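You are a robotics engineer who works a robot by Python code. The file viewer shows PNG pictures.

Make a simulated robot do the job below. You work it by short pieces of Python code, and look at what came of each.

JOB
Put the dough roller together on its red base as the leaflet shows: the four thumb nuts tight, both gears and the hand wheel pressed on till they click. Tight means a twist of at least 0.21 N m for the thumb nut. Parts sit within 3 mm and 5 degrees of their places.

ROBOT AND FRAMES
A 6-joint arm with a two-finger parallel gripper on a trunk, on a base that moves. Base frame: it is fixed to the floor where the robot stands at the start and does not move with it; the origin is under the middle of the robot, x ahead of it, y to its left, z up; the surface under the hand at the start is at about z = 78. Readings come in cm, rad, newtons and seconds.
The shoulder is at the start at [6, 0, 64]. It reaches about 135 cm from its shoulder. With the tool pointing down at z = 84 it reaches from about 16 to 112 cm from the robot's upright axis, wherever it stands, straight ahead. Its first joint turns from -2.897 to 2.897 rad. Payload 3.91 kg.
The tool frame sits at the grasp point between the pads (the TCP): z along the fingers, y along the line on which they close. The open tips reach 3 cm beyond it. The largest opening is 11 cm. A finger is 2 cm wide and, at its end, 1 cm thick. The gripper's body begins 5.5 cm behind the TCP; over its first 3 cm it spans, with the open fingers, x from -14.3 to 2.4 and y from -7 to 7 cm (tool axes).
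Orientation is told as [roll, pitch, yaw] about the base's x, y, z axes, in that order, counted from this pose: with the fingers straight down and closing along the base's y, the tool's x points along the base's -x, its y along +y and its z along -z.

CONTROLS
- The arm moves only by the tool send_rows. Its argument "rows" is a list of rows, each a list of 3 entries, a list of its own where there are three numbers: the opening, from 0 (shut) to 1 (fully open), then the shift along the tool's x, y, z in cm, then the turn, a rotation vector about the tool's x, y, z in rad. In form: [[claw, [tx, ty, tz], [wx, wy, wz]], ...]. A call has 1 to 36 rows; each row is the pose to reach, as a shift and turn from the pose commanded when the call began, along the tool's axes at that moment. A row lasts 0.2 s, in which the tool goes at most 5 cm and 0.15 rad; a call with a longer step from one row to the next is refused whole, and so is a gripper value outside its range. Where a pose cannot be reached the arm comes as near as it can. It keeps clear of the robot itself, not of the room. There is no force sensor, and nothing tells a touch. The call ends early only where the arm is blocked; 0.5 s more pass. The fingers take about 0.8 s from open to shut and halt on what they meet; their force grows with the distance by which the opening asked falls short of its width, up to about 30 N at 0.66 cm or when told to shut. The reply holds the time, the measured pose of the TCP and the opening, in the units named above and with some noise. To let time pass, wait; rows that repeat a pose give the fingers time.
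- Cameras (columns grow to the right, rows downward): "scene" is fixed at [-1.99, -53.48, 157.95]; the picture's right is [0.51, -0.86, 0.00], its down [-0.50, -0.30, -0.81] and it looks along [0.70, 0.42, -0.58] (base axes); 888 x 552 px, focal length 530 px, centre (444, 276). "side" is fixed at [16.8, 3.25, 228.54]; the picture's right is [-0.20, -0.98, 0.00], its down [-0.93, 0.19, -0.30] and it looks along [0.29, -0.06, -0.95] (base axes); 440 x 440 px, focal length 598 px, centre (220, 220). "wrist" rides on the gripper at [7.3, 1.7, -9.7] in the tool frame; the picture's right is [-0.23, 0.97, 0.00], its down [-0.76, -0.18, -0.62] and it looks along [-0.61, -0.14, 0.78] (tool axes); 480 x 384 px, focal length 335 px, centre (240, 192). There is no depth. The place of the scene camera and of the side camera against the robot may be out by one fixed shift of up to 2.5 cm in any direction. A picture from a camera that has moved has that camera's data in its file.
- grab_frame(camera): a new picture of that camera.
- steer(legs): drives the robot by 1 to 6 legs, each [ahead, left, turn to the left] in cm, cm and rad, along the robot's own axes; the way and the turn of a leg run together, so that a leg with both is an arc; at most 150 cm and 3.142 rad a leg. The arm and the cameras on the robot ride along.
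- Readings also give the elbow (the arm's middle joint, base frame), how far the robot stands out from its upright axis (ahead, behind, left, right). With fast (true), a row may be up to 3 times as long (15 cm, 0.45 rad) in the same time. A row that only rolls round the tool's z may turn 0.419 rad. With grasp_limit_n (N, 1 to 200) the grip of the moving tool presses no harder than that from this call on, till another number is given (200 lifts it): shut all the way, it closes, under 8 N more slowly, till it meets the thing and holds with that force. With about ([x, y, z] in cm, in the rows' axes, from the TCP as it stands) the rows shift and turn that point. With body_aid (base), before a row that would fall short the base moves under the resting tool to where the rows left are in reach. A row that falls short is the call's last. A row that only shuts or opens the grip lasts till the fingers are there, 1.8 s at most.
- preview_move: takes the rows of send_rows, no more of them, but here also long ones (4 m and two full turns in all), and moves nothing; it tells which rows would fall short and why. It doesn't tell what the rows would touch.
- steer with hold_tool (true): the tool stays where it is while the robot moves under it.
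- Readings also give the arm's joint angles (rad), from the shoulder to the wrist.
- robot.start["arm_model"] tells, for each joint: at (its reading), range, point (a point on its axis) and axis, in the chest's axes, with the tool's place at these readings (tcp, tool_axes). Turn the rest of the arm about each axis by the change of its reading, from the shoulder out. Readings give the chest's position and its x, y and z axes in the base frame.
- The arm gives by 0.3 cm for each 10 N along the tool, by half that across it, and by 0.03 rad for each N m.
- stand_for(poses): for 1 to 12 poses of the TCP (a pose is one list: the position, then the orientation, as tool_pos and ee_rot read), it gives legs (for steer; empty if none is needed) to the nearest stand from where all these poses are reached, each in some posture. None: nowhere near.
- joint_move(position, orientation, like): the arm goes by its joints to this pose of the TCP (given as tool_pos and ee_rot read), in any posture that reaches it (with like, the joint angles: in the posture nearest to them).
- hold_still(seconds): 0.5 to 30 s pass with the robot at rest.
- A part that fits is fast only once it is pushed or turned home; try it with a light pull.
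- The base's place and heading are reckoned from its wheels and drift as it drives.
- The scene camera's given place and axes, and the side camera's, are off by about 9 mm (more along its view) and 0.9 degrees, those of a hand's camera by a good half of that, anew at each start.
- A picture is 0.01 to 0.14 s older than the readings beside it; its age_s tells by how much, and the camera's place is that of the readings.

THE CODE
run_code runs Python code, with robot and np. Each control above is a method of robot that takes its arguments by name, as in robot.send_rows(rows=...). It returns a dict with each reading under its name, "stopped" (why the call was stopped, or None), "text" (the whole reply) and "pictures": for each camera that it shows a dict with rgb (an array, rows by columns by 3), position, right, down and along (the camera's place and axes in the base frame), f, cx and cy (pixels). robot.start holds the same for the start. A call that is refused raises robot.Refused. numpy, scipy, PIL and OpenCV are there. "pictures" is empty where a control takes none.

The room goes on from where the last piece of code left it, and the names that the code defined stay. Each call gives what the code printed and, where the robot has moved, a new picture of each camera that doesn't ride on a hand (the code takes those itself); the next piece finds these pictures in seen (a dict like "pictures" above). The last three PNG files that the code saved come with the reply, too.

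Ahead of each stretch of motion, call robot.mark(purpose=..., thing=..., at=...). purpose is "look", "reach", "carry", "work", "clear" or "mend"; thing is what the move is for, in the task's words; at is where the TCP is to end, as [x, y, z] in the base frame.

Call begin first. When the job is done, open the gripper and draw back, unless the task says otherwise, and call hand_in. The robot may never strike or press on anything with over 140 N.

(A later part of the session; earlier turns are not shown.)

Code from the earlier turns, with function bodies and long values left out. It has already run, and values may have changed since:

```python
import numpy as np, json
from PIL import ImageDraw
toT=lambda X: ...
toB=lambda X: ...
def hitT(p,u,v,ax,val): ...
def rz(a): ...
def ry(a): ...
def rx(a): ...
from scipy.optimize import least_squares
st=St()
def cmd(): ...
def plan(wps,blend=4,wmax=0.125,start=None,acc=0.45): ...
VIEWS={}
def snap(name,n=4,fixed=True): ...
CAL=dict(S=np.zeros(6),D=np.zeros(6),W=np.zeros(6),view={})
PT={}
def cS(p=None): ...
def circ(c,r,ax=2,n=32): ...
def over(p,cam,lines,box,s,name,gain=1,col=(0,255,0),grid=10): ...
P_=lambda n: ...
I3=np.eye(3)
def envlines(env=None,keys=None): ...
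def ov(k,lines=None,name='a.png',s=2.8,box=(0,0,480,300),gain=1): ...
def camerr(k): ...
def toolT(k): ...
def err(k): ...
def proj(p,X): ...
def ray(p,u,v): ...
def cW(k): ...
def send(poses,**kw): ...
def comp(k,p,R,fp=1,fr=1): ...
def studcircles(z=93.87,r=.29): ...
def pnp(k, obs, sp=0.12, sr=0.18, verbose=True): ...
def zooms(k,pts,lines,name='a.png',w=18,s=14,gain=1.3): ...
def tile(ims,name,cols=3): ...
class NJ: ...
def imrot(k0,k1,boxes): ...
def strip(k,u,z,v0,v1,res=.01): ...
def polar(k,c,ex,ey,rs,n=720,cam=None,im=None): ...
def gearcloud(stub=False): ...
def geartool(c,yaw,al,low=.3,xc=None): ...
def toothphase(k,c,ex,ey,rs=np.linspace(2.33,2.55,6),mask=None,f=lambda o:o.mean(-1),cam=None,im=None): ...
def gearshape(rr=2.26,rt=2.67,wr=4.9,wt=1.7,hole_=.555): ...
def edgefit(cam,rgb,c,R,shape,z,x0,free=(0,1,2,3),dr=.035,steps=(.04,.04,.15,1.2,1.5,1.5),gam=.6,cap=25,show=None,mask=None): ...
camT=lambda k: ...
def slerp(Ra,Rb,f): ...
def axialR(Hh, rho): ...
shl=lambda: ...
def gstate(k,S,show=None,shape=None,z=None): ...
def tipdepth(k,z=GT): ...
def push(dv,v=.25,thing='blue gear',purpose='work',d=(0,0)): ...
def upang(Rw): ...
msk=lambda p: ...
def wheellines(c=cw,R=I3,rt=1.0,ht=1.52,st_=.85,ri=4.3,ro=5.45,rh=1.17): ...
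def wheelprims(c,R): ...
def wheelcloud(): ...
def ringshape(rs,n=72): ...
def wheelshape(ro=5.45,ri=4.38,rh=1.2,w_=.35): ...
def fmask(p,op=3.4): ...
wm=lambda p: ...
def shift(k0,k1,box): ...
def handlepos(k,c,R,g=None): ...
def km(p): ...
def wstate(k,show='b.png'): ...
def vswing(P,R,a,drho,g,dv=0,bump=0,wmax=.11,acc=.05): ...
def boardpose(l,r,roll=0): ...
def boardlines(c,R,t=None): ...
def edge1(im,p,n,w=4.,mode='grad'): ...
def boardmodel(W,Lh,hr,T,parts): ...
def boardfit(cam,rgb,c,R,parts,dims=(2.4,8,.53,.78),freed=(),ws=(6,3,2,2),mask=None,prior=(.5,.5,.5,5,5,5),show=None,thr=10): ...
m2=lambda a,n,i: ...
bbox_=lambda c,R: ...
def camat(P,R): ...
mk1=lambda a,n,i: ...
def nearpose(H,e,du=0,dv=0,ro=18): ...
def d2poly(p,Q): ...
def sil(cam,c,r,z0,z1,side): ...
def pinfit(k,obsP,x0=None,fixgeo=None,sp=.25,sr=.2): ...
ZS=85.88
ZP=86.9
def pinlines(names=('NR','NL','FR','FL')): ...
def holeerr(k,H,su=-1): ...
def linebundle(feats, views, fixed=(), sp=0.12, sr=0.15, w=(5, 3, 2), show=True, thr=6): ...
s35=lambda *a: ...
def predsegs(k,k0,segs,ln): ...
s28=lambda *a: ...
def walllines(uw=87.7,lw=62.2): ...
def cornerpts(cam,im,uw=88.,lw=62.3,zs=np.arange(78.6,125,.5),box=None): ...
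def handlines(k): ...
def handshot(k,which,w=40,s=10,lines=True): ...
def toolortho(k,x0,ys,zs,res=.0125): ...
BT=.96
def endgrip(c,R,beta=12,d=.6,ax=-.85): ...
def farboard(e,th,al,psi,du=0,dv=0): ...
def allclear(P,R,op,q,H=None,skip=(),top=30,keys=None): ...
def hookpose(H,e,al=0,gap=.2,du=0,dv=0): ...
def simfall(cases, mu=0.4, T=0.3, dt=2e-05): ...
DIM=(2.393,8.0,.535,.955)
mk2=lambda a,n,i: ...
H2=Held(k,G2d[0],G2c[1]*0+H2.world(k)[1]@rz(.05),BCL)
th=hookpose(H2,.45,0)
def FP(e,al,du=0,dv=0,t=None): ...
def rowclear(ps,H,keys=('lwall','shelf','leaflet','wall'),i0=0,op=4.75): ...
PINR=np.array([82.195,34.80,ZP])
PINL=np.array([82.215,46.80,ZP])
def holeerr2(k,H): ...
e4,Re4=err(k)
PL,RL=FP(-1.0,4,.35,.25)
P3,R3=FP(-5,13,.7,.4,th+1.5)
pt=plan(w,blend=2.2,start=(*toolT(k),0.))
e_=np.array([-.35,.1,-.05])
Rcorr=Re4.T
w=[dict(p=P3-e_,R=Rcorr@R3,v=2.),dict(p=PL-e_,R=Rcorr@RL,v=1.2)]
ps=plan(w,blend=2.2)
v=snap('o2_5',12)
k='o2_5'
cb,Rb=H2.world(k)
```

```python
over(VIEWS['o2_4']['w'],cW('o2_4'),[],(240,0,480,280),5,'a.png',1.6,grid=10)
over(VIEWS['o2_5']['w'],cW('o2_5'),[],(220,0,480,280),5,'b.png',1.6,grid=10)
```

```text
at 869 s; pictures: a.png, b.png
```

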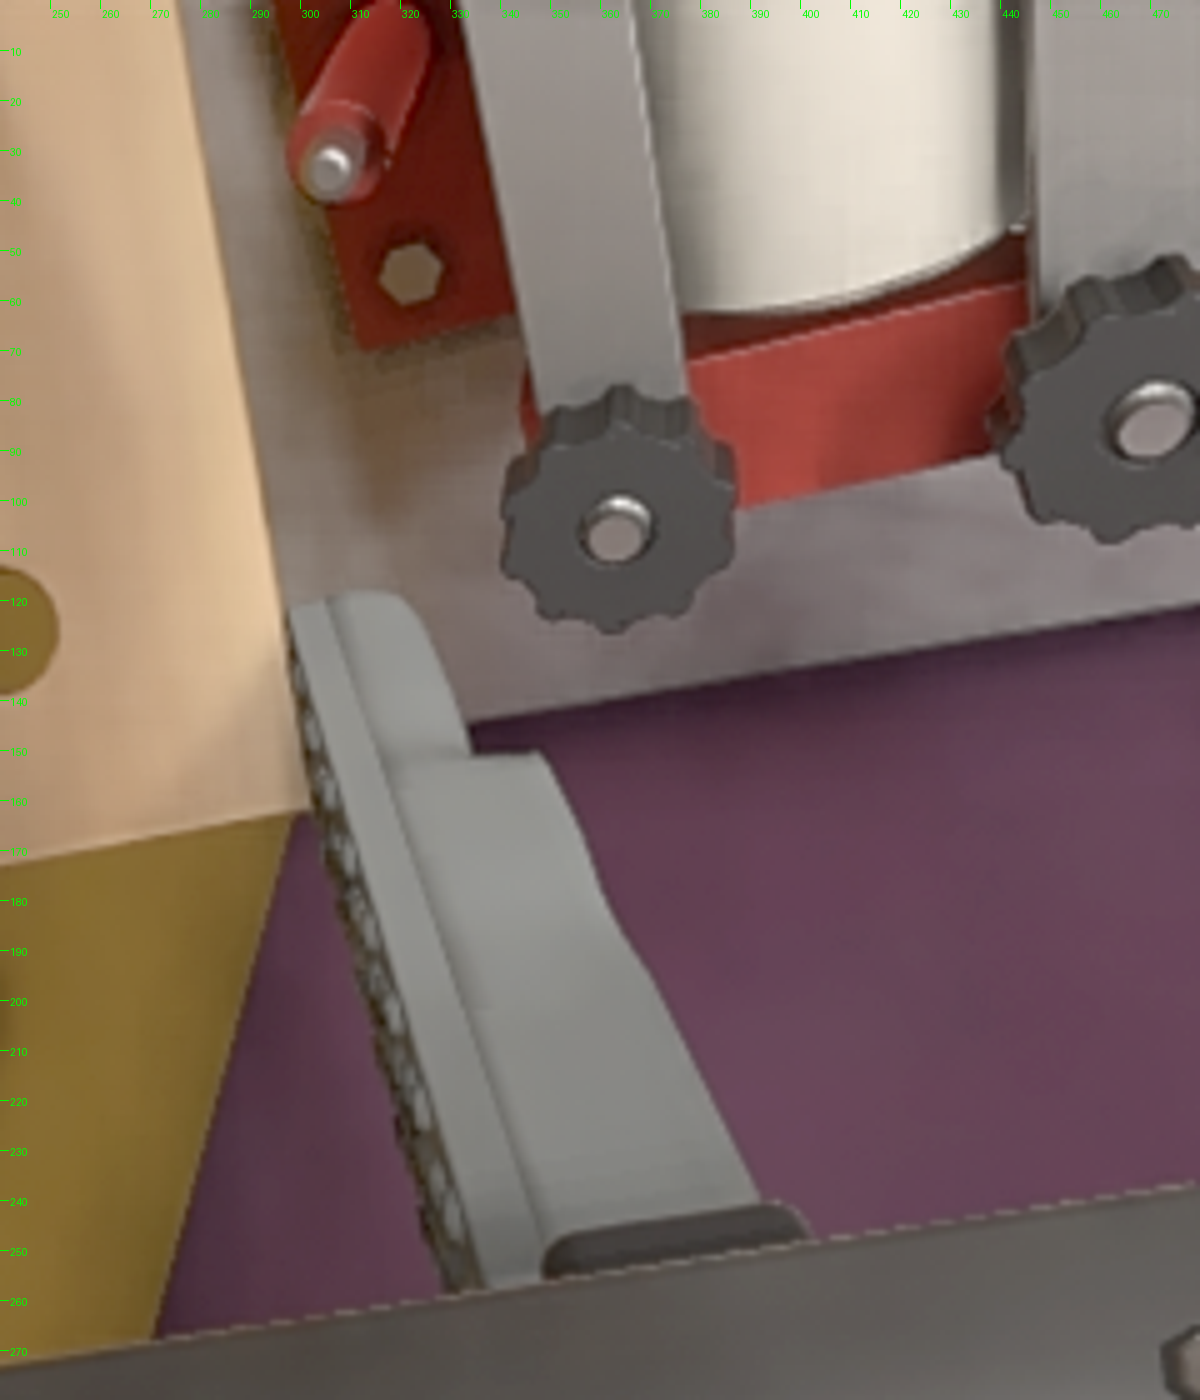

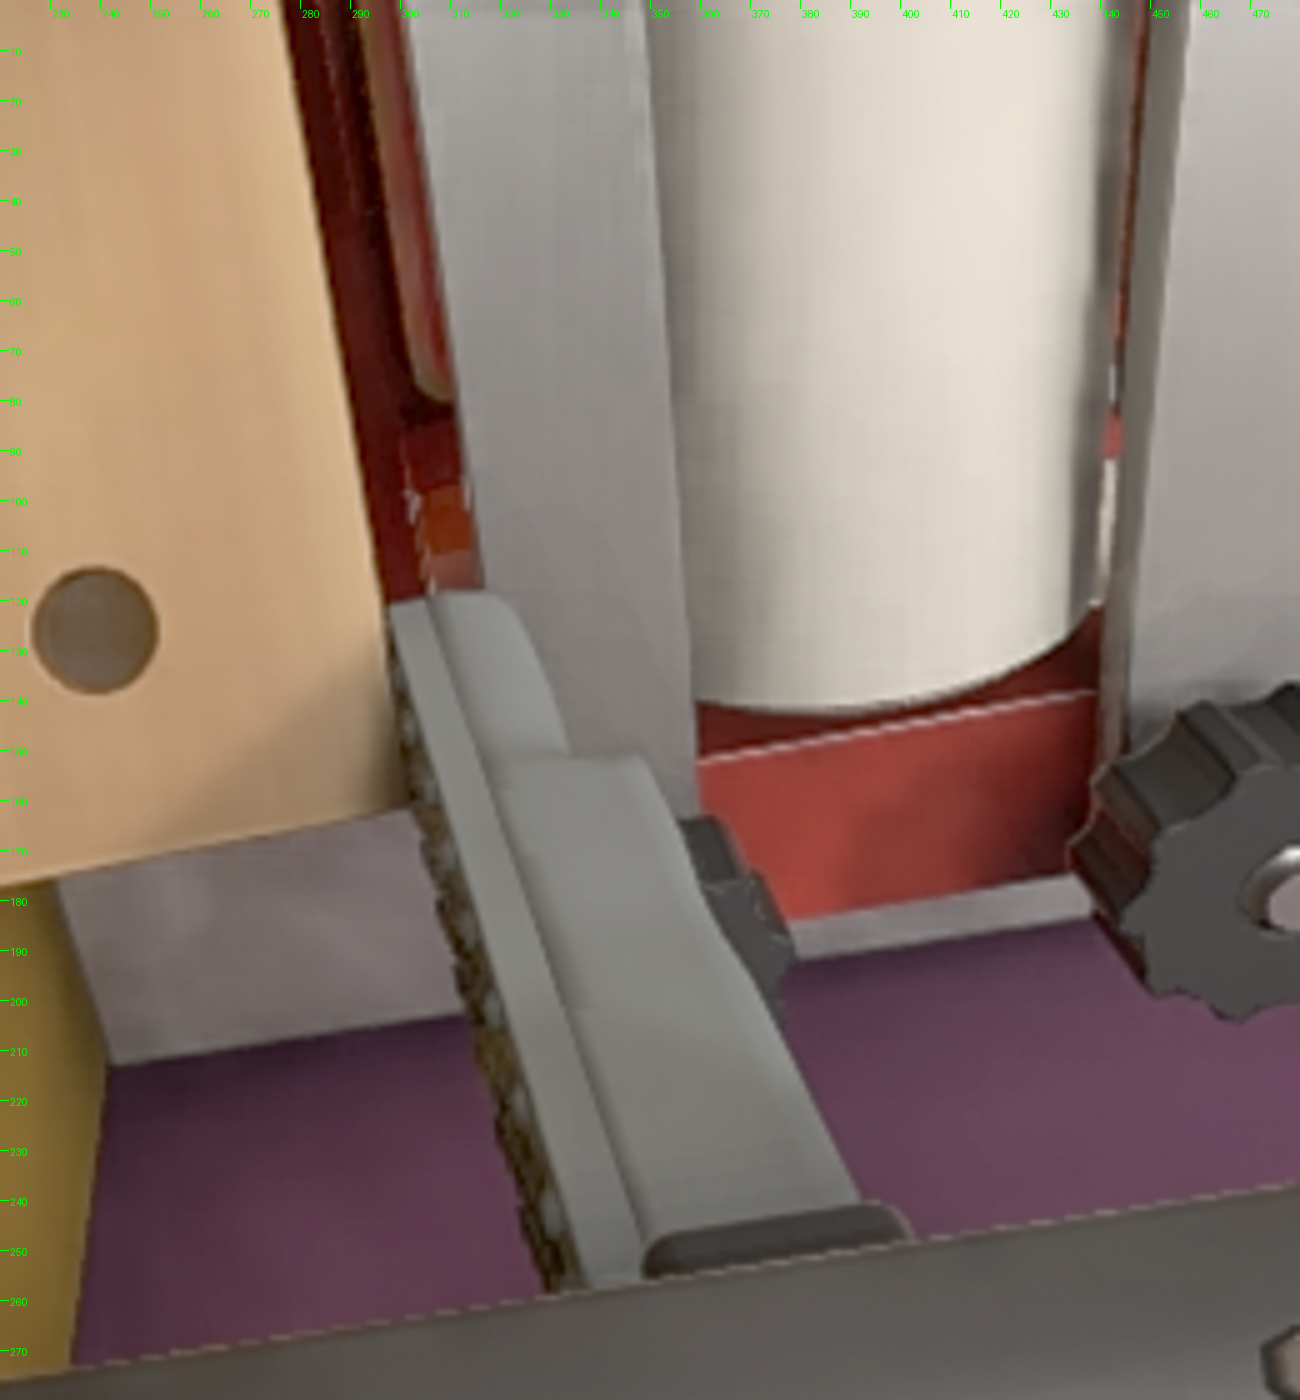

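```python
def linebundle2(feats,views,fixed=(),sp=.15,sr=.15,thr=5,pts=None,quiet=False):
    names=list(feats);keys=[k for k in views if k not in fixed];obs=[]
    for k,d in views.items():
        im=VIEWS[k]['w']['rgb'].astype(np.float32)
        for n,segs in d.items():
            E=[]
            for seg in (segs if isinstance(segs,list) else [segs]):
                a,b=np.array(seg[:2],float),np.array(seg[2:4],float);t=(b-a)/np.linalg.norm(b-a);N=np.array([-t[1],t[0]]);m=max(3,int(np.linalg.norm(b-a)/4))
                for p in np.linspace(a,b,m):
                    s,g=edge1(im,p,N,seg[4] if len(seg)>4 else 2.5)
                    if s is not None and g>thr: E.append(p+s*N)
            if len(E)<2: print('no edge',k,n);continue
            obs.append((k,n,np.array(E)))
    def lineof(n,o):
        p,ax,sg,yw=feats[n];e=(rz(yw+o[2]*(ax!=2))).T;return np.array(p,float)+o[0]*e[(ax+1)%3]+o[1]*e[(ax+2)%3],e[ax]
    def f(x,det=False):
        for i,k in enumerate(keys): CAL['view'][k]=x[6*i:6*i+6]
        off=x[6*len(keys):].reshape(-1,3);out=[];cams={k:cW(k) for k in views};D={}
        for k,n,E in obs:
            p,d=lineof(n,off[names.index(n)]);c=cams[k];o=toT(c['position']);nn=np.cross(p-o,d);nn/=np.linalg.norm(nn)
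            r=np.array([toT(ray(c,*e)[1])@nn for e in E])*c['f'];out+=list(r/(.35*np.sqrt(max(1,len(E)/3))));D[k,n]=(len(E),r.mean().round(2),r.std().round(2))
        for k,X,uv in (pts or []): out+=list((proj(cams[k],toB(np.array(X)))-uv)/.4)
        for i in range(len(keys)): out+=list(x[6*i:6*i+3]/sp)+list(x[6*i+3:6*i+6]/sr)
        for n,o in zip(names,off): out+=list(o[:2]/feats[n][2])+[o[2]/.12]
        return D if det else np.array(out)
    s=least_squares(f,np.zeros(6*len(keys)+3*len(names)),loss='soft_l1');D=f(s.x,True);sd=np.sqrt(np.diag(np.linalg.inv(s.jac.T@s.jac)))
    for i,k in enumerate(keys): print(k,s.x[6*i:6*i+6].round(2),'sd',sd[6*i:6*i+6].round(2))
    if not quiet: print({n:o.round(2).tolist() for n,o in zip(names,s.x[6*len(keys):].reshape(-1,3))})
    print({a+' '+b:tuple(float(x) for x in v) for (a,b),v in D.items() if not quiet or abs(v[1])>.25 or v[2]>.25})
    return obs,{n:lineof(n,o) for n,o in zip(names,s.x[6*len(keys):].reshape(-1,3))}
sa=lambda *a:(240+a[0]/5,a[1]/5,240+a[2]/5,a[3]/5);sb=lambda *a:(220+a[0]/5,a[1]/5,220+a[2]/5,a[3]/5)
MY=-.12
ft2=dict(tFf=((79.32,46,91.95),1,.05,MY),tFn=((77.52,46,91.95),1,.05,MY),tNt=((73.72,46,91.95),1,.05,MY),capI=((76,49.25,91.55),0,.07,MY),capO=((76,51.38,91.55),0,.07,MY),left=((80,61.85,78.),0,.12,0),corner=((88.42,63.04,90),2,.12,0))
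vw2={'o2_4':dict(tFf=sa(468,20,530,370),tFn=sa(636,20,686,370),tNt=sa(1042,20,1040,280),capI=sa(700,358,1010,286),capO=sa(750,508,990,457),left=sa(490,720,1180,608),corner=sa(290,830,157,1320)),
     'o2_5':dict(tFf=sb(404,20,480,560),tFn=sb(648,20,697,750),tNt=sb(1188,20,1135,640),capI=sb(710,760,1085,690),capO=sb(800,919,1060,875),left=[sb(125,1063,450,1017),sb(810,957,1085,917)],corner=sb(104,1090,72,1345))}
pts4=[('o2_4',P_('stFL'),(363.0,107.5)),('o2_4',P_('stNL'),(470.6,86.0)),('o2_4',PINL,(305.3,35.0)),('o2_4',P_('sFL'),(322.1,55.2))]
obs,ln=linebundle2(ft2,vw2,pts=pts4);camerr('o2_5');holeerr2('o2_5',H2)
zooms('o2_5',[P_('stNL')],studcircles(93.78,.29),'a.png',w=14,s=24)
```

```text
o2_4 [ 0.14 -0.16 -0.05 -0.    0.1  -0.09] sd [0.06 0.05 0.07 0.1  0.12 0.11]
o2_5 [ 0.03 -0.07 -0.03  0.04  0.06 -0.1 ] sd [0.05 0.05 0.08 0.11 0.12 0.12]
{'tFf': [0.01, -0.09, -0.04], 'tFn': [-0.02, -0.05, 0.03], 'tNt': [0.01, -0.09, -0.01], 'capI': [-0.06, -0.02, 0.01], 'capO': [-0.03, -0.02, 0.01], 'left': [0.19, 0.09, -0.02], 'corner': [-0.03, 0.02, 0.0]}
{'o2_4 tFf': (17.0, 0.04, 0.07), 'o2_4 tFn': (17.0, -0.16, 0.14), 'o2_4 tNt': (12.0, -0.03, 0.13), 'o2_4 capI': (15.0, 0.03, 0.09), 'o2_4 capO': (12.0, 0.02, 0.13), 'o2_4 left': (34.0, -0.02, 0.1), 'o2_4 corner': (25.0, -0.02, 0.09), 'o2_5 tFf': (27.0, -0.01, 0.46), 'o2_5 tFn': (36.0, 0.08, 0.14), 'o2_5 tNt': (31.0, -0.01, 0.13), 'o2_5 capI': (19.0, -0.0, 0.13), 'o2_5 capO': (13.0, 0.01, 0.11), 'o2_5 left': (29.0, -0.03, 0.08), 'o2_5 corner': (12.0, 0.01, 0.16)}
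o2_5 cam-cmd [-0.27  0.11 -0.05] [-0.08  0.09  0.16]
hole - pin top: right [0.43 0.28 0.99] left [ 0.42 -0.72  5.79] pitch 23.6 roll 3.81 inner tip z 93.42
[72.83 50.31 93.78] [481.29 178.65] (467, 164)
at 869 s; pictures: a.png
```

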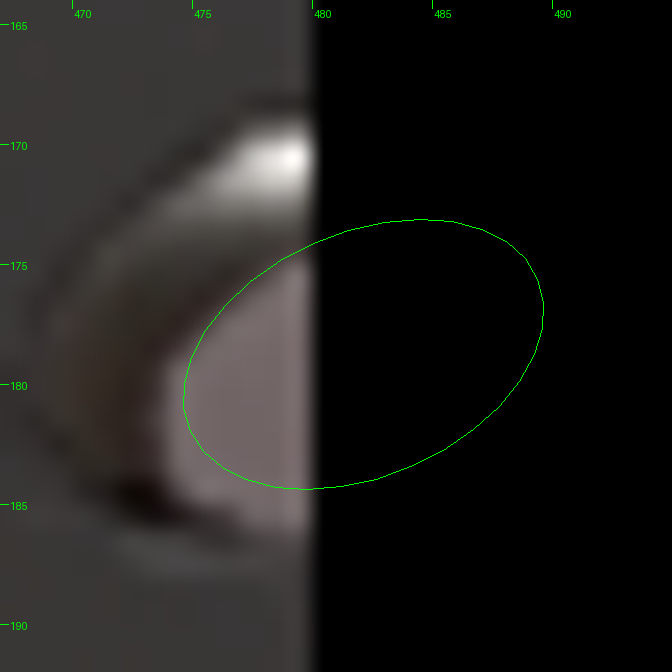

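```python
pts4=pts4[:4]+[('o2_5',P_('stNL'),(481.3,179.8))]
obs,ln=linebundle2(ft2,vw2,pts=pts4,quiet=True);camerr('o2_5');holeerr2('o2_5',H2)
def FQ(H,e,t,al=0,du=0,dv=0):
    Rb=rz(-.1)@rx(t)@ry(-al);return H.tool(PINR+[du,dv,-e]+Rb@[0,6,BT],Rb)
th=hookpose(H2,.5,0,.2);print(th)
Pa,Ra=FQ(H2,-.55,th,.8,.05,.03);Pb,Rb_=FQ(H2,-.2,th,0,0,0)
pa,Rca=comp('o2_5',Pa,Ra);pb,Rcb=comp('o2_5',Pb,Rb_);p,R=cmd();print(p,pa,pb)
print(allclear(Pb,Rb_,4.75,st.q,H2))
r=send([((p+pa)/2,slerp(R,Rca,.5),0.),(pa,Rca,0.),(pb,Rcb,0.)]);v=snap('o2_6',12);k='o2_6';camerr(k);holeerr2(k,H2)
over(VIEWS[k]['w'],cW(k),[],(220,0,480,280),5,'b.png',1.6,grid=10)
```

```text
o2_4 [ 0.14 -0.18 -0.04 -0.01  0.1  -0.11] sd [0.06 0.05 0.06 0.09 0.12 0.11]
o2_5 [ 0.03 -0.1  -0.03  0.01  0.06 -0.13] sd [0.05 0.04 0.05 0.11 0.12 0.13]
{'o2_5 tFf': (27.0, -0.03, 0.45)}
o2_5 cam-cmd [-0.28  0.09 -0.07] [-0.06  0.06  0.19]
hole - pin top: right [0.43 0.27 0.96] left [ 0.42 -0.73  5.77] pitch 23.62 roll 3.83 inner tip z 93.4
23.770745966188528
[82.65 47.03 96.76] [82.47 46.76 96.39] [82.47 46.73 96.04]
[(0.04, 'pins', 'held'), (0.26, 'whiteR', 'held'), (0.48, 'tieF', 'held'), (0.62, 'wall', 'body'), (0.78, 'shelf', 'cam'), (0.81, 'pegs', 'held'), (1.55, 'lwall', 'copper'), (1.57, 'leaflet', 'forearm')]
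t 870.1 stop None | meas T [82.39 46.73 96.1 ] err [-0.08 -0.    0.06] roterr [-0.22  0.36 -0.08] open 4.72 q [-0.511, 0.714, 0.0, 0.73, -0.052, 1.742, -0.843]
o2_6 cam-cmd [-0.18  0.04  0.12] [-0.2   0.4   0.18]
hole - pin top: right [ 0.04 -0.07  0.42] left [ 0.07 -1.08  5.23] pitch 23.63 roll -0.33 inner tip z 93.1
at 870 s; pictures: scene, side, b.png
```

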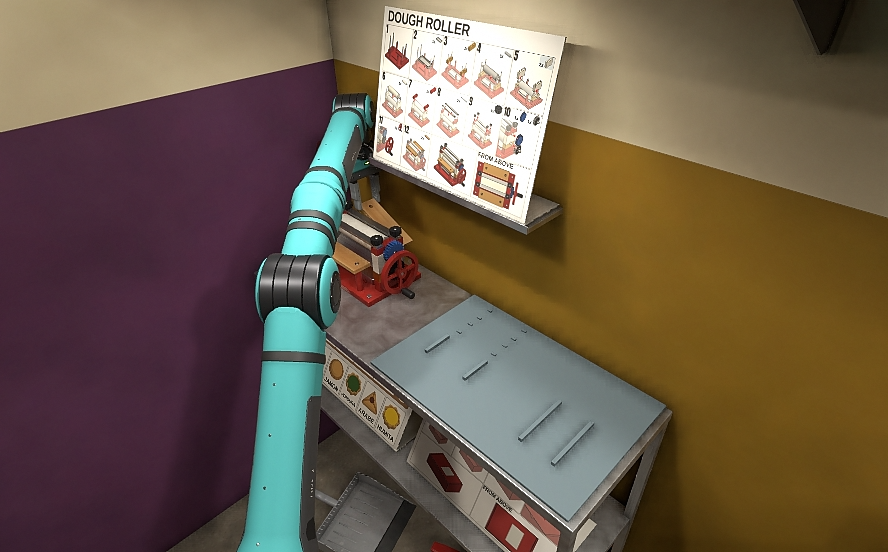

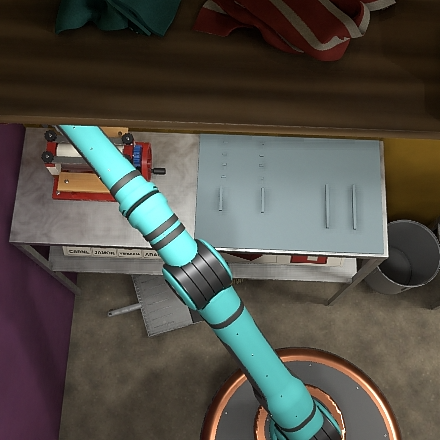

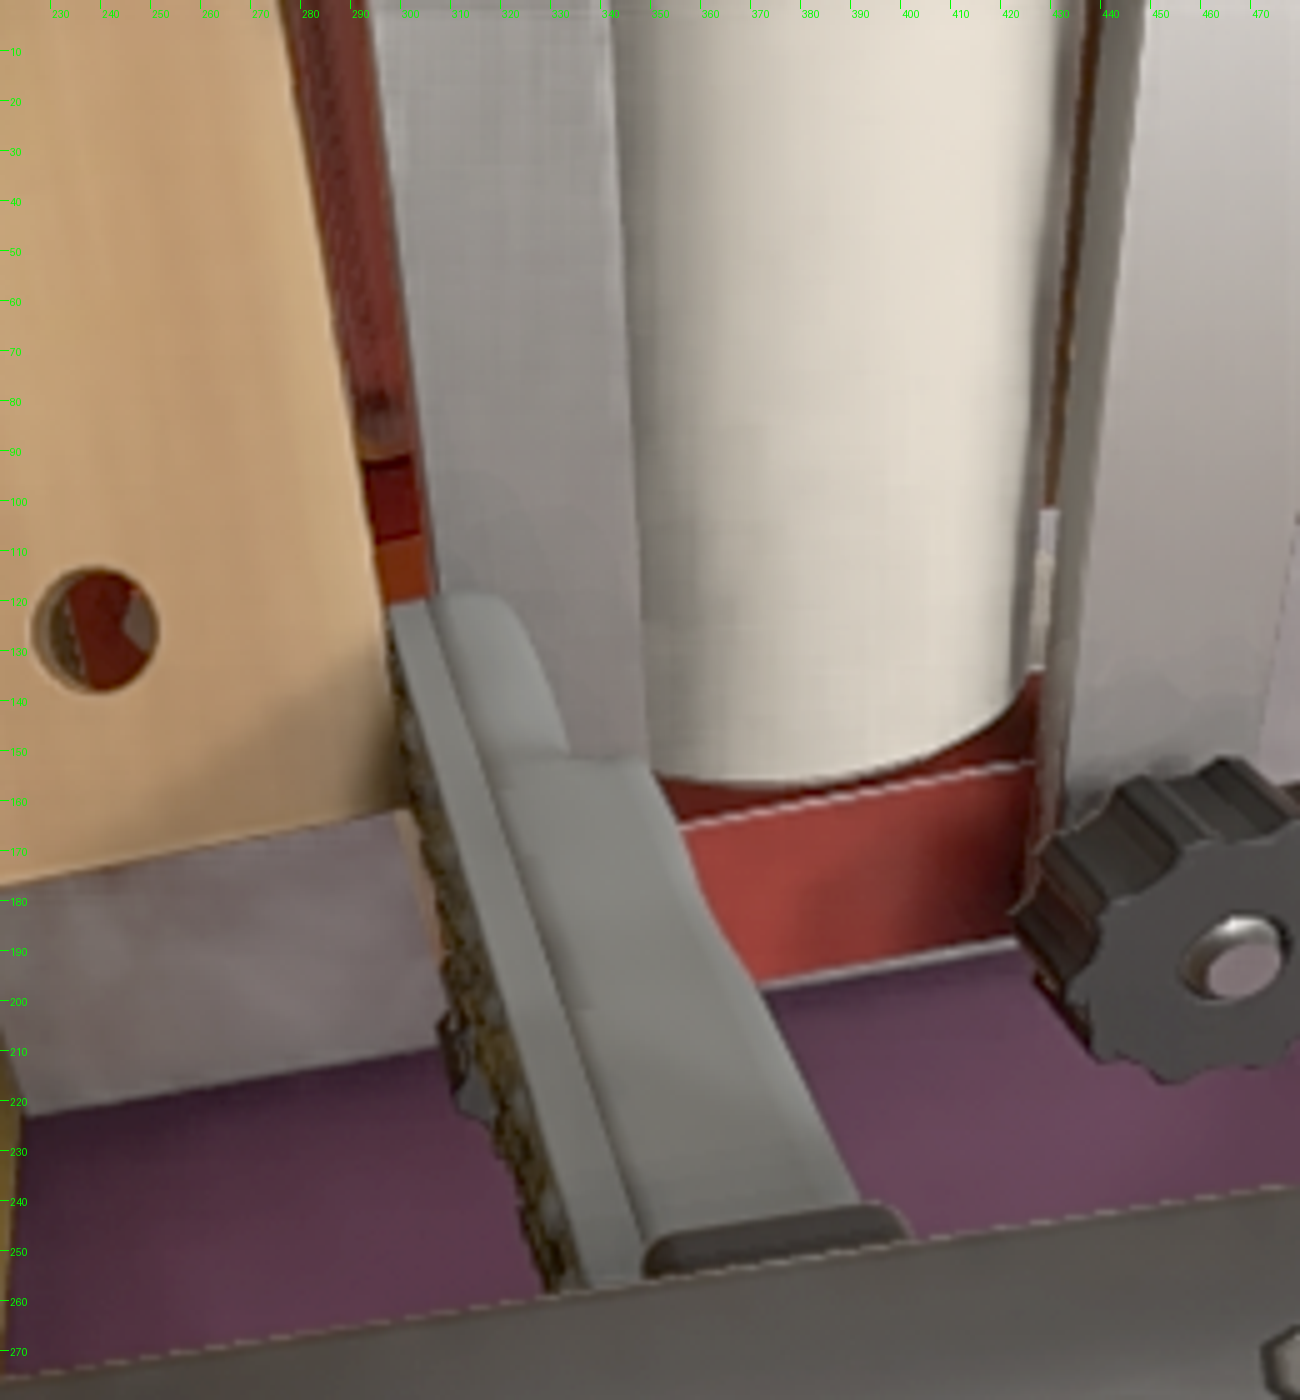

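```python
vw2['o2_6']=dict(tFf=sb(370,20,436,570),tFn=sb(613,20,647,720),tNt=sb(1146,20,1075,720),capI=sb(695,825,1020,762),capO=sb(780,982,1005,941)+(1.6,),left=sb(40,1115,425,1052),corner=sb(21,1140,4,1340))
ims=[over(VIEWS['o2_6']['w'],cW('o2_6'),[],b,20,'a.png',1.5,grid=5) for b in((222,108,256,142),(450,175,484,209))];tile(ims,'a.png',2)
Xs=hitT(cW('o2_4'),315.8,55.8,2,79.75);print(Xs,proj(cW('o2_6'),toB(Xs)),proj(cW('o2_6'),PT['stNL']))
```

```text
[83.21 50.63 79.75] [245.14 123.53] [468.26 190.17]
at 870 s; pictures: a.png
```

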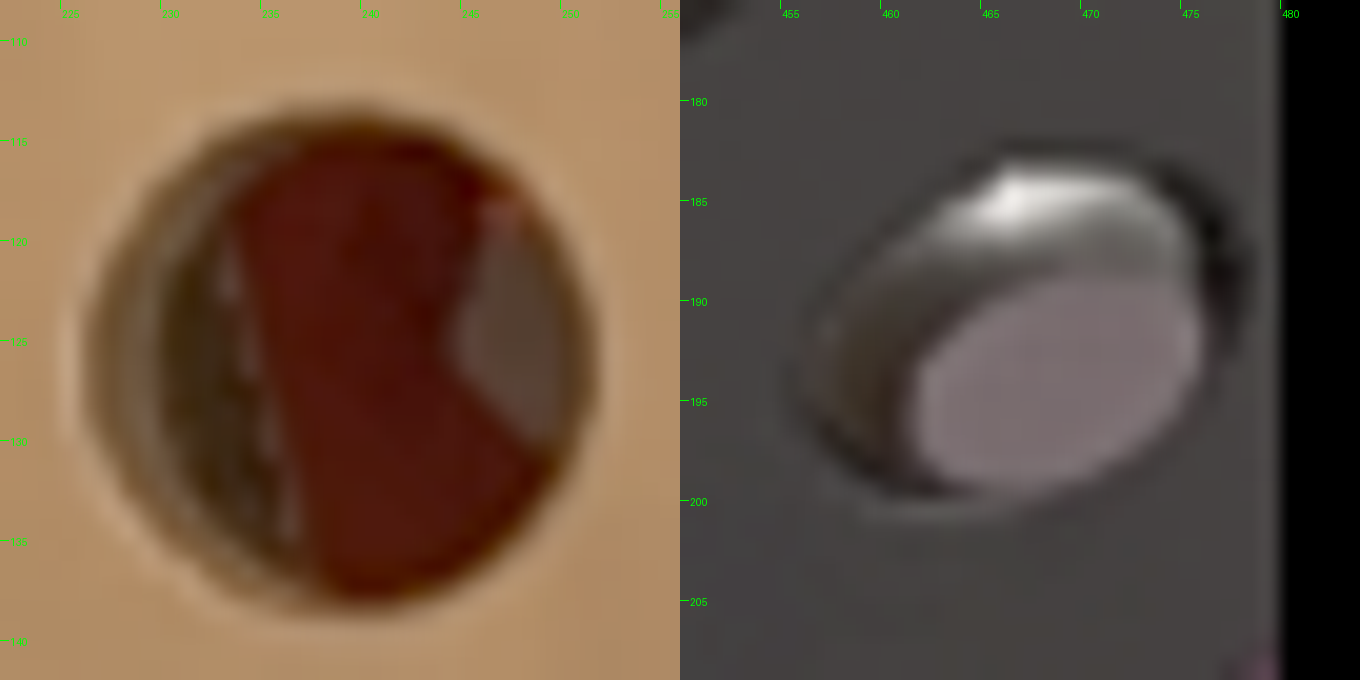

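```python
pts4=pts4[:5]+[('o2_6',P_('stNL'),(468.85,194.05)),('o2_6',Xs,(244.2,125.8))]
obs,ln=linebundle2(ft2,vw2,pts=pts4,quiet=True);camerr('o2_6');holeerr2('o2_6',H2)
mk3=lambda a,n,i:(n not in('far','near') or a[1]<(140 if n=='far' else 116)) and (n!='L' or 202<a[0]<292)
for kk in('o2_2','o2_3','o2_4','o2_5','o2_6'):
    cb,Rb=H2.world(kk);print(kk,end=' ')
    Gf=boardfit(cW(kk),VIEWS[kk]['w']['rgb'],cb,Rb,['far','near','L','hL'],dims=DIM,prior=(.5,.5,.5,.05,.05,5),mask=mk3,freed=())
    print('    holes in board frame shift: right',(Rb.T@(Gf[0]+Gf[1]@[0,-6,-BT]-cb)-[0,-6,-BT]).round(3),'left',(Rb.T@(Gf[0]+Gf[1]@[0,6,-BT]-cb)-[0,6,-BT]).round(3))
print(H2.R.round(4))
v=VIEWS['o2_6'];cb,Rb=H2.world('o2_6')
a=over(v['s'],cS(v['s']),[],(355,190,420,255),12,'b.png',1.3)
b=over(v['s'],cS(v['s']),boardlines(cb,Rb)+studcircles(93.8,.29),(355,190,420,255),12,'b.png',1.3);tile([a,b],'b.png',2)
```

```text
o2_4 [ 0.15 -0.18 -0.03  0.02  0.09 -0.14] sd [0.06 0.05 0.06 0.09 0.11 0.11]
o2_5 [ 0.03 -0.11 -0.03  0.06  0.06 -0.12] sd [0.05 0.04 0.04 0.1  0.11 0.12]
o2_6 [ 0.02 -0.14  0.11 -0.    0.1  -0.02] sd [0.05 0.04 0.04 0.1  0.1  0.11]
{'o2_5 tFf': (27.0, 0.04, 0.45)}
o2_6 cam-cmd [-0.23  0.   -0.06] [-0.18  0.46  0.25]
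hole - pin top: right [-0.01 -0.11  0.24] left [ 0.02 -1.12  5.06] pitch 23.65 roll -0.4 inner tip z 92.93
o2_2 shift [-0.    0.    0.02] rot [ 0.01  0.   -0.06] dims [2.39 8.   0.54 0.95] sd [0.01 0.   0.02 0.05 0.05 0.1  0.   0.   0.   0.  ] {'far': (14, 0.13), 'near': (11, 0.23), 'L': (13, 0.16), 'hL': (23, 0.19)}
    holes in board frame shift: right [-0.01  0.    0.01] left [0.   0.   0.02]
o2_3 shift [0. 0. 0.] rot [-0.   -0.    0.02] dims [2.39 8.   0.54 0.95] sd [0.01 0.   0.02 0.05 0.05 0.1  0.   0.   0.   0.  ] {'far': (14, 0.15), 'near': (11, 0.29), 'L': (14, 0.2), 'hL': (24, 0.27)}
    holes in board frame shift: right [0. 0. 0.] left [-0.  0.  0.]
o2_4 shift [0.02 0.01 0.  ] rot [ 0.  -0.   0.2] dims [2.39 8.   0.54 0.95] sd [0.01 0.   0.02 0.05 0.05 0.1  0.   0.   0.   0.  ] {'far': (14, 0.17), 'near': (11, 0.09), 'L': (14, 0.14), 'hL': (24, 0.24)}
    holes in board frame shift: right [0.04 0.01 0.  ] left [-0.    0.01  0.  ]
o2_5 shift [-0.01  0.    0.07] rot [-0.   -0.    0.04] dims [2.39 8.   0.54 0.95] sd [0.01 0.   0.02 0.05 0.05 0.1  0.   0.   0.   0.  ] {'far': (14, 0.08), 'near': (11, 0.11), 'L': (13, 0.28), 'hL': (24, 0.21)}
    holes in board frame shift: right [-0.01  0.    0.07] left [-0.01  0.    0.07]
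o2_6 shift [-0.    0.    0.05] rot [-0.   -0.    0.08] dims [2.39 8.   0.54 0.95] sd [0.01 0.   0.02 0.05 0.05 0.1  0.   0.   0.   0.  ] {'far': (14, 0.08), 'near': (11, 0.16), 'L': (14, 0.24), 'hL': (24, 0.22)}
    holes in board frame shift: right [0.01 0.   0.05] left [-0.01  0.    0.05]
[[ 0.01 -0.88  0.47]
 [-1.   -0.01  0.  ]
 [ 0.   -0.47 -0.88]]
at 870 s; pictures: b.png
```

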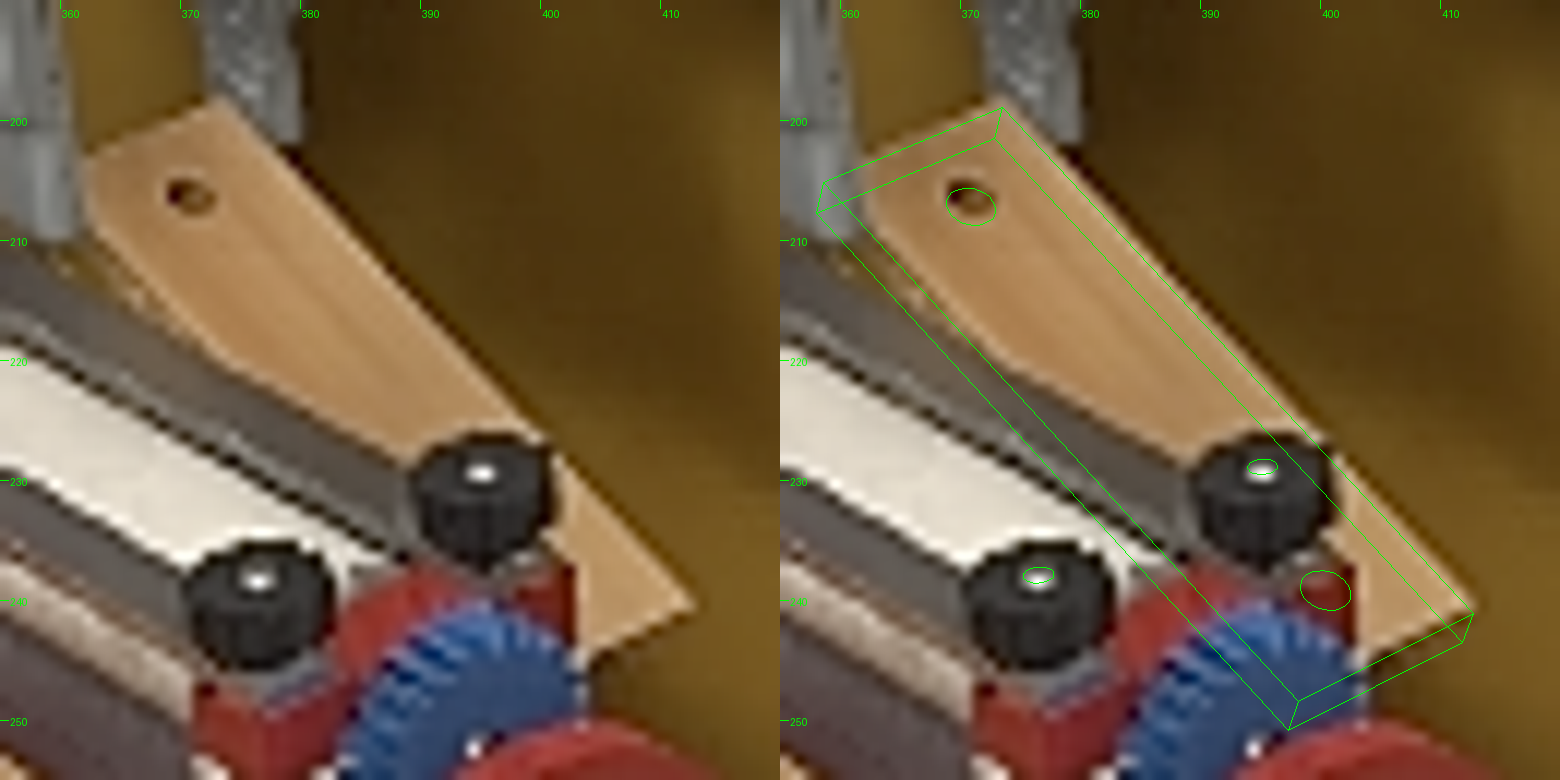

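```python
def sceneoff(v,P,D,w=2.5,thr=8):
    cam=cS(v['s']);im=v['s']['rgb'].astype(np.float32);a=proj(cam,toB(P));b=proj(cam,toB(P+.01*D));t=(b-a)/np.linalg.norm(b-a,axis=1)[:,None];N=np.stack([-t[:,1],t[:,0]],1);N*=np.sign(-N[:,1:]);o=[]
    for i in range(len(P)):
        s,g=edge1(im,a[i],N[i],w)
        if s is not None and g>thr: o.append(s)
    return np.round([np.median(o),np.std(o),len(o),*N[0]],2)
def seg(c,R,a,b,n=14): P=c+np.linspace(a,b,n)@R.T;return P,np.tile(P[-1]-P[0],(n,1))
v=VIEWS['o2_4'];cNn=np.array([69.0,40.82,ZS+.955])
print('near board far edge',sceneoff(v,*seg(cNn,I3,(2.4,-2,0),(2.4,7,0))),'left end',sceneoff(v,*seg(cNn,I3,(-2,8,0),(2,8,0))),'near bottom',sceneoff(v,*seg(cNn,I3,(-2.4,-7,-.955),(-2.4,7,-.955))),'right bottom',sceneoff(v,*seg(cNn,I3,(-2,-8,-.955),(2,-8,-.955))))
for kk in('o2_4','o2_5','o2_6'):
    cb,Rb=H2.world(kk);v=VIEWS[kk]
    print(kk,'far edge L',sceneoff(v,*seg(cb,Rb,(2.4,2,0),(2.4,6,0))),'far edge R',sceneoff(v,*seg(cb,Rb,(2.4,-7.5,0),(2.4,-4.5,0))),'left end',sceneoff(v,*seg(cb,Rb,(-1,8,0),(1.8,8,0))),'right end',sceneoff(v,*seg(cb,Rb,(0,-8,0),(2,-8,0))))
v=VIEWS['o2_4']
nutl=[toB(circ(np.r_[P_(n)[:2],z],1.45)) for n in('stFR','stNR','stFL','stNL') for z in(93.65,)]
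over(v['s'],cS(v['s']),boardlines(cNn,I3)+nutl+boardlines(*H2.world('o2_4')),(310,155,420,280),11,'a.png',1.3)
```

```text
near board far edge [ 0.62  0.05 14.    0.53 -0.85] left end [ 0.62  0.18 14.   -0.41 -0.91] near bottom [ 0.46  0.16 14.    0.55 -0.83] right bottom [ 0.53  0.04 14.   -0.46 -0.89]
o2_4 far edge L [ 0.77  0.06 14.    0.74 -0.67] far edge R [ 0.69  0.03 14.    0.74 -0.67] left end [ 0.97  0.09 14.   -0.54 -0.84] right end [ 0.8   0.04 14.   -0.56 -0.83]
o2_5 far edge L [ 0.84  0.04 14.    0.73 -0.69] far edge R [ 0.79  0.03 14.    0.73 -0.69] left end [ 0.89  0.06 14.   -0.43 -0.9 ] right end [ 0.77  0.03 14.   -0.49 -0.87]
o2_6 far edge L [ 0.73  0.06 14.    0.73 -0.68] far edge R [ 0.7   0.04 14.    0.73 -0.68] left end [ 0.7   0.08 14.   -0.39 -0.92] right end [ 0.62  0.01 14.   -0.45 -0.89]
at 870 s; pictures: a.png
```

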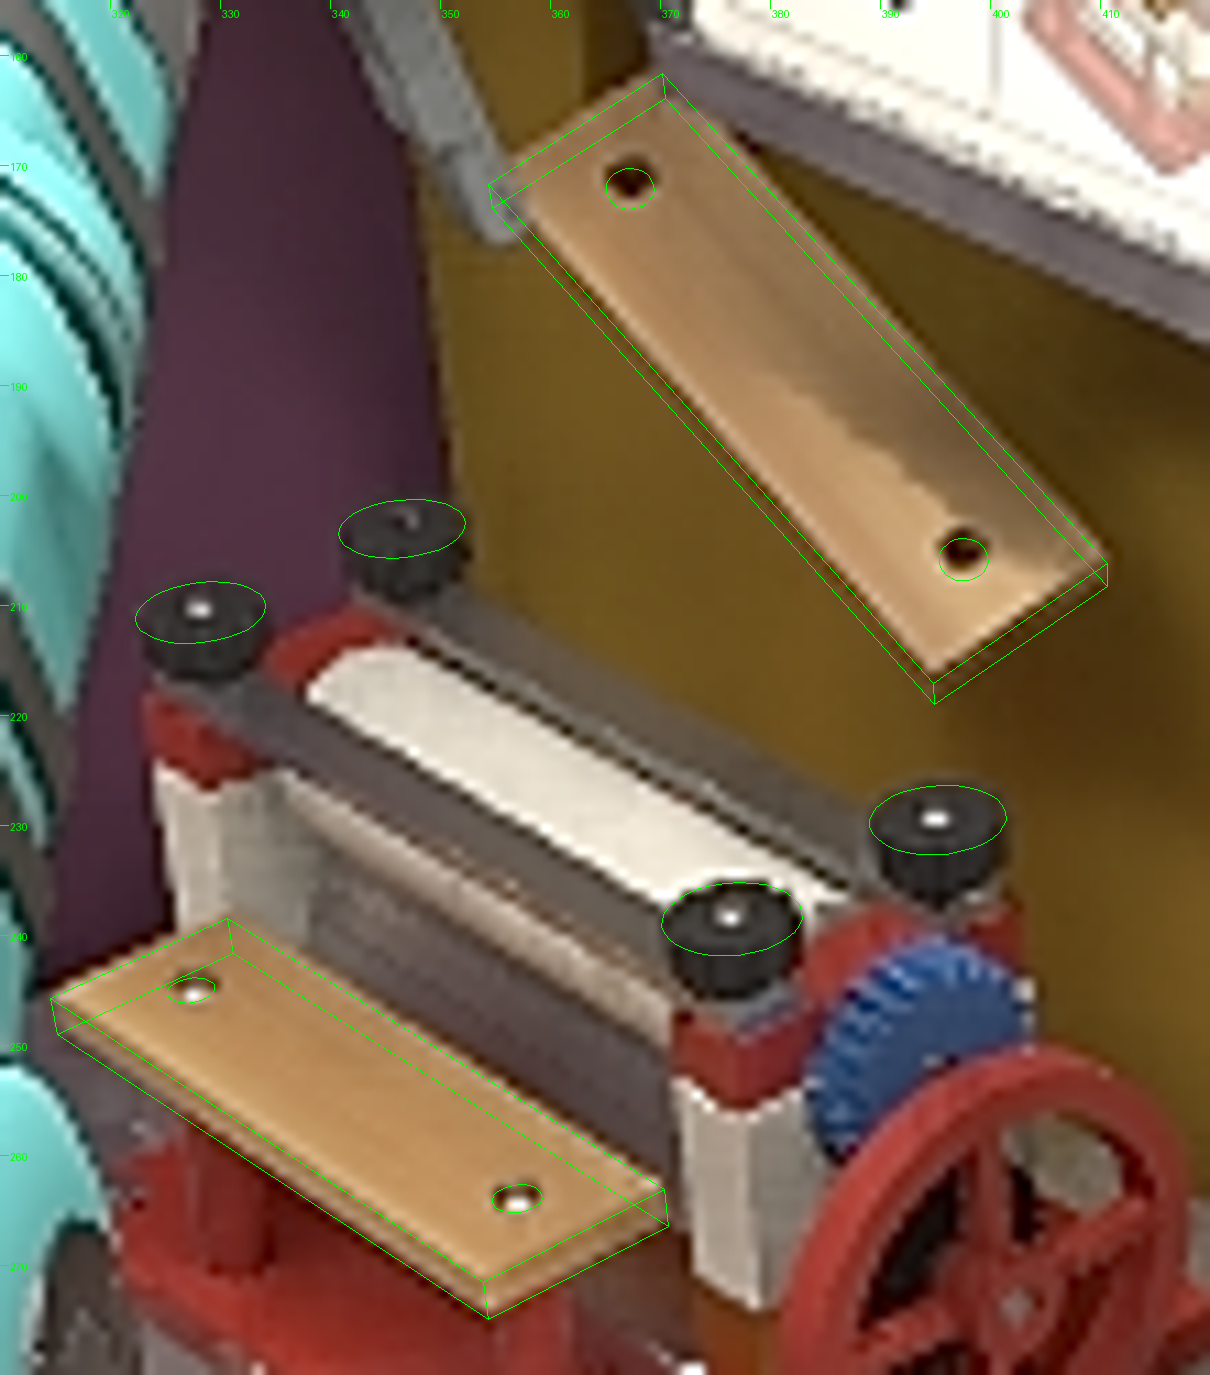

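```python
p,R=cmd();Rn=ry(-.3)@R
dP=np.array([-.02,.10,0])
r=send([(p+dP+[0,0,-.15],Rn,0.),(p+dP+[0,0,-.42],Rn,0.),(p+dP+[0,0,-.68],Rn,0.)]);v=snap('o2_7',12);k='o2_7';camerr(k);holeerr2(k,H2)
def autoreg(k,k0,ln):
    CAL['view'][k]=np.zeros(6);out={}
    for n,sg in vw2[k0].items():
        out[n]=[predsegs(k,k0,{n:s_},ln)[n] for s_ in (sg if isinstance(sg,list) else [sg])]
    return out
sg7=autoreg(k,'o2_6',ln)
im=over(VIEWS[k]['w'],cW(k),[],(220,0,480,280),5,'b.png',1.6,grid=10);d=ImageDraw.Draw(im)
for n,L in sg7.items():
    for s_ in L: d.line([(s_[0]-220)*5,s_[1]*5,(s_[2]-220)*5,s_[3]*5],fill=(0,255,0))
im.save('b.png')
ims=[over(VIEWS[k]['w'],cW(k),[],b,20,'a.png',1.5,grid=5) for b in((222,108,256,142),(452,182,486,216))];tile(ims,'a.png',2)
```

```text
t 871.2 stop None | meas T [82.34 46.6  95.6 ] err [-0.11 -0.23  0.24] roterr [-0.16  0.08 -0.21] open 4.72 q [-0.511, 0.707, 0.0, 0.757, -0.059, 1.716, -0.84]
o2_7 cam-cmd [-0.12  0.05  0.12] [-0.3   0.02  0.07]
hole - pin top: right [ 0.16  0.02 -0.24] left [ 0.15 -0.97  4.55] pitch 23.54 roll 0.34 inner tip z 92.38
at 871 s; pictures: scene, side, b.png, a.png
```

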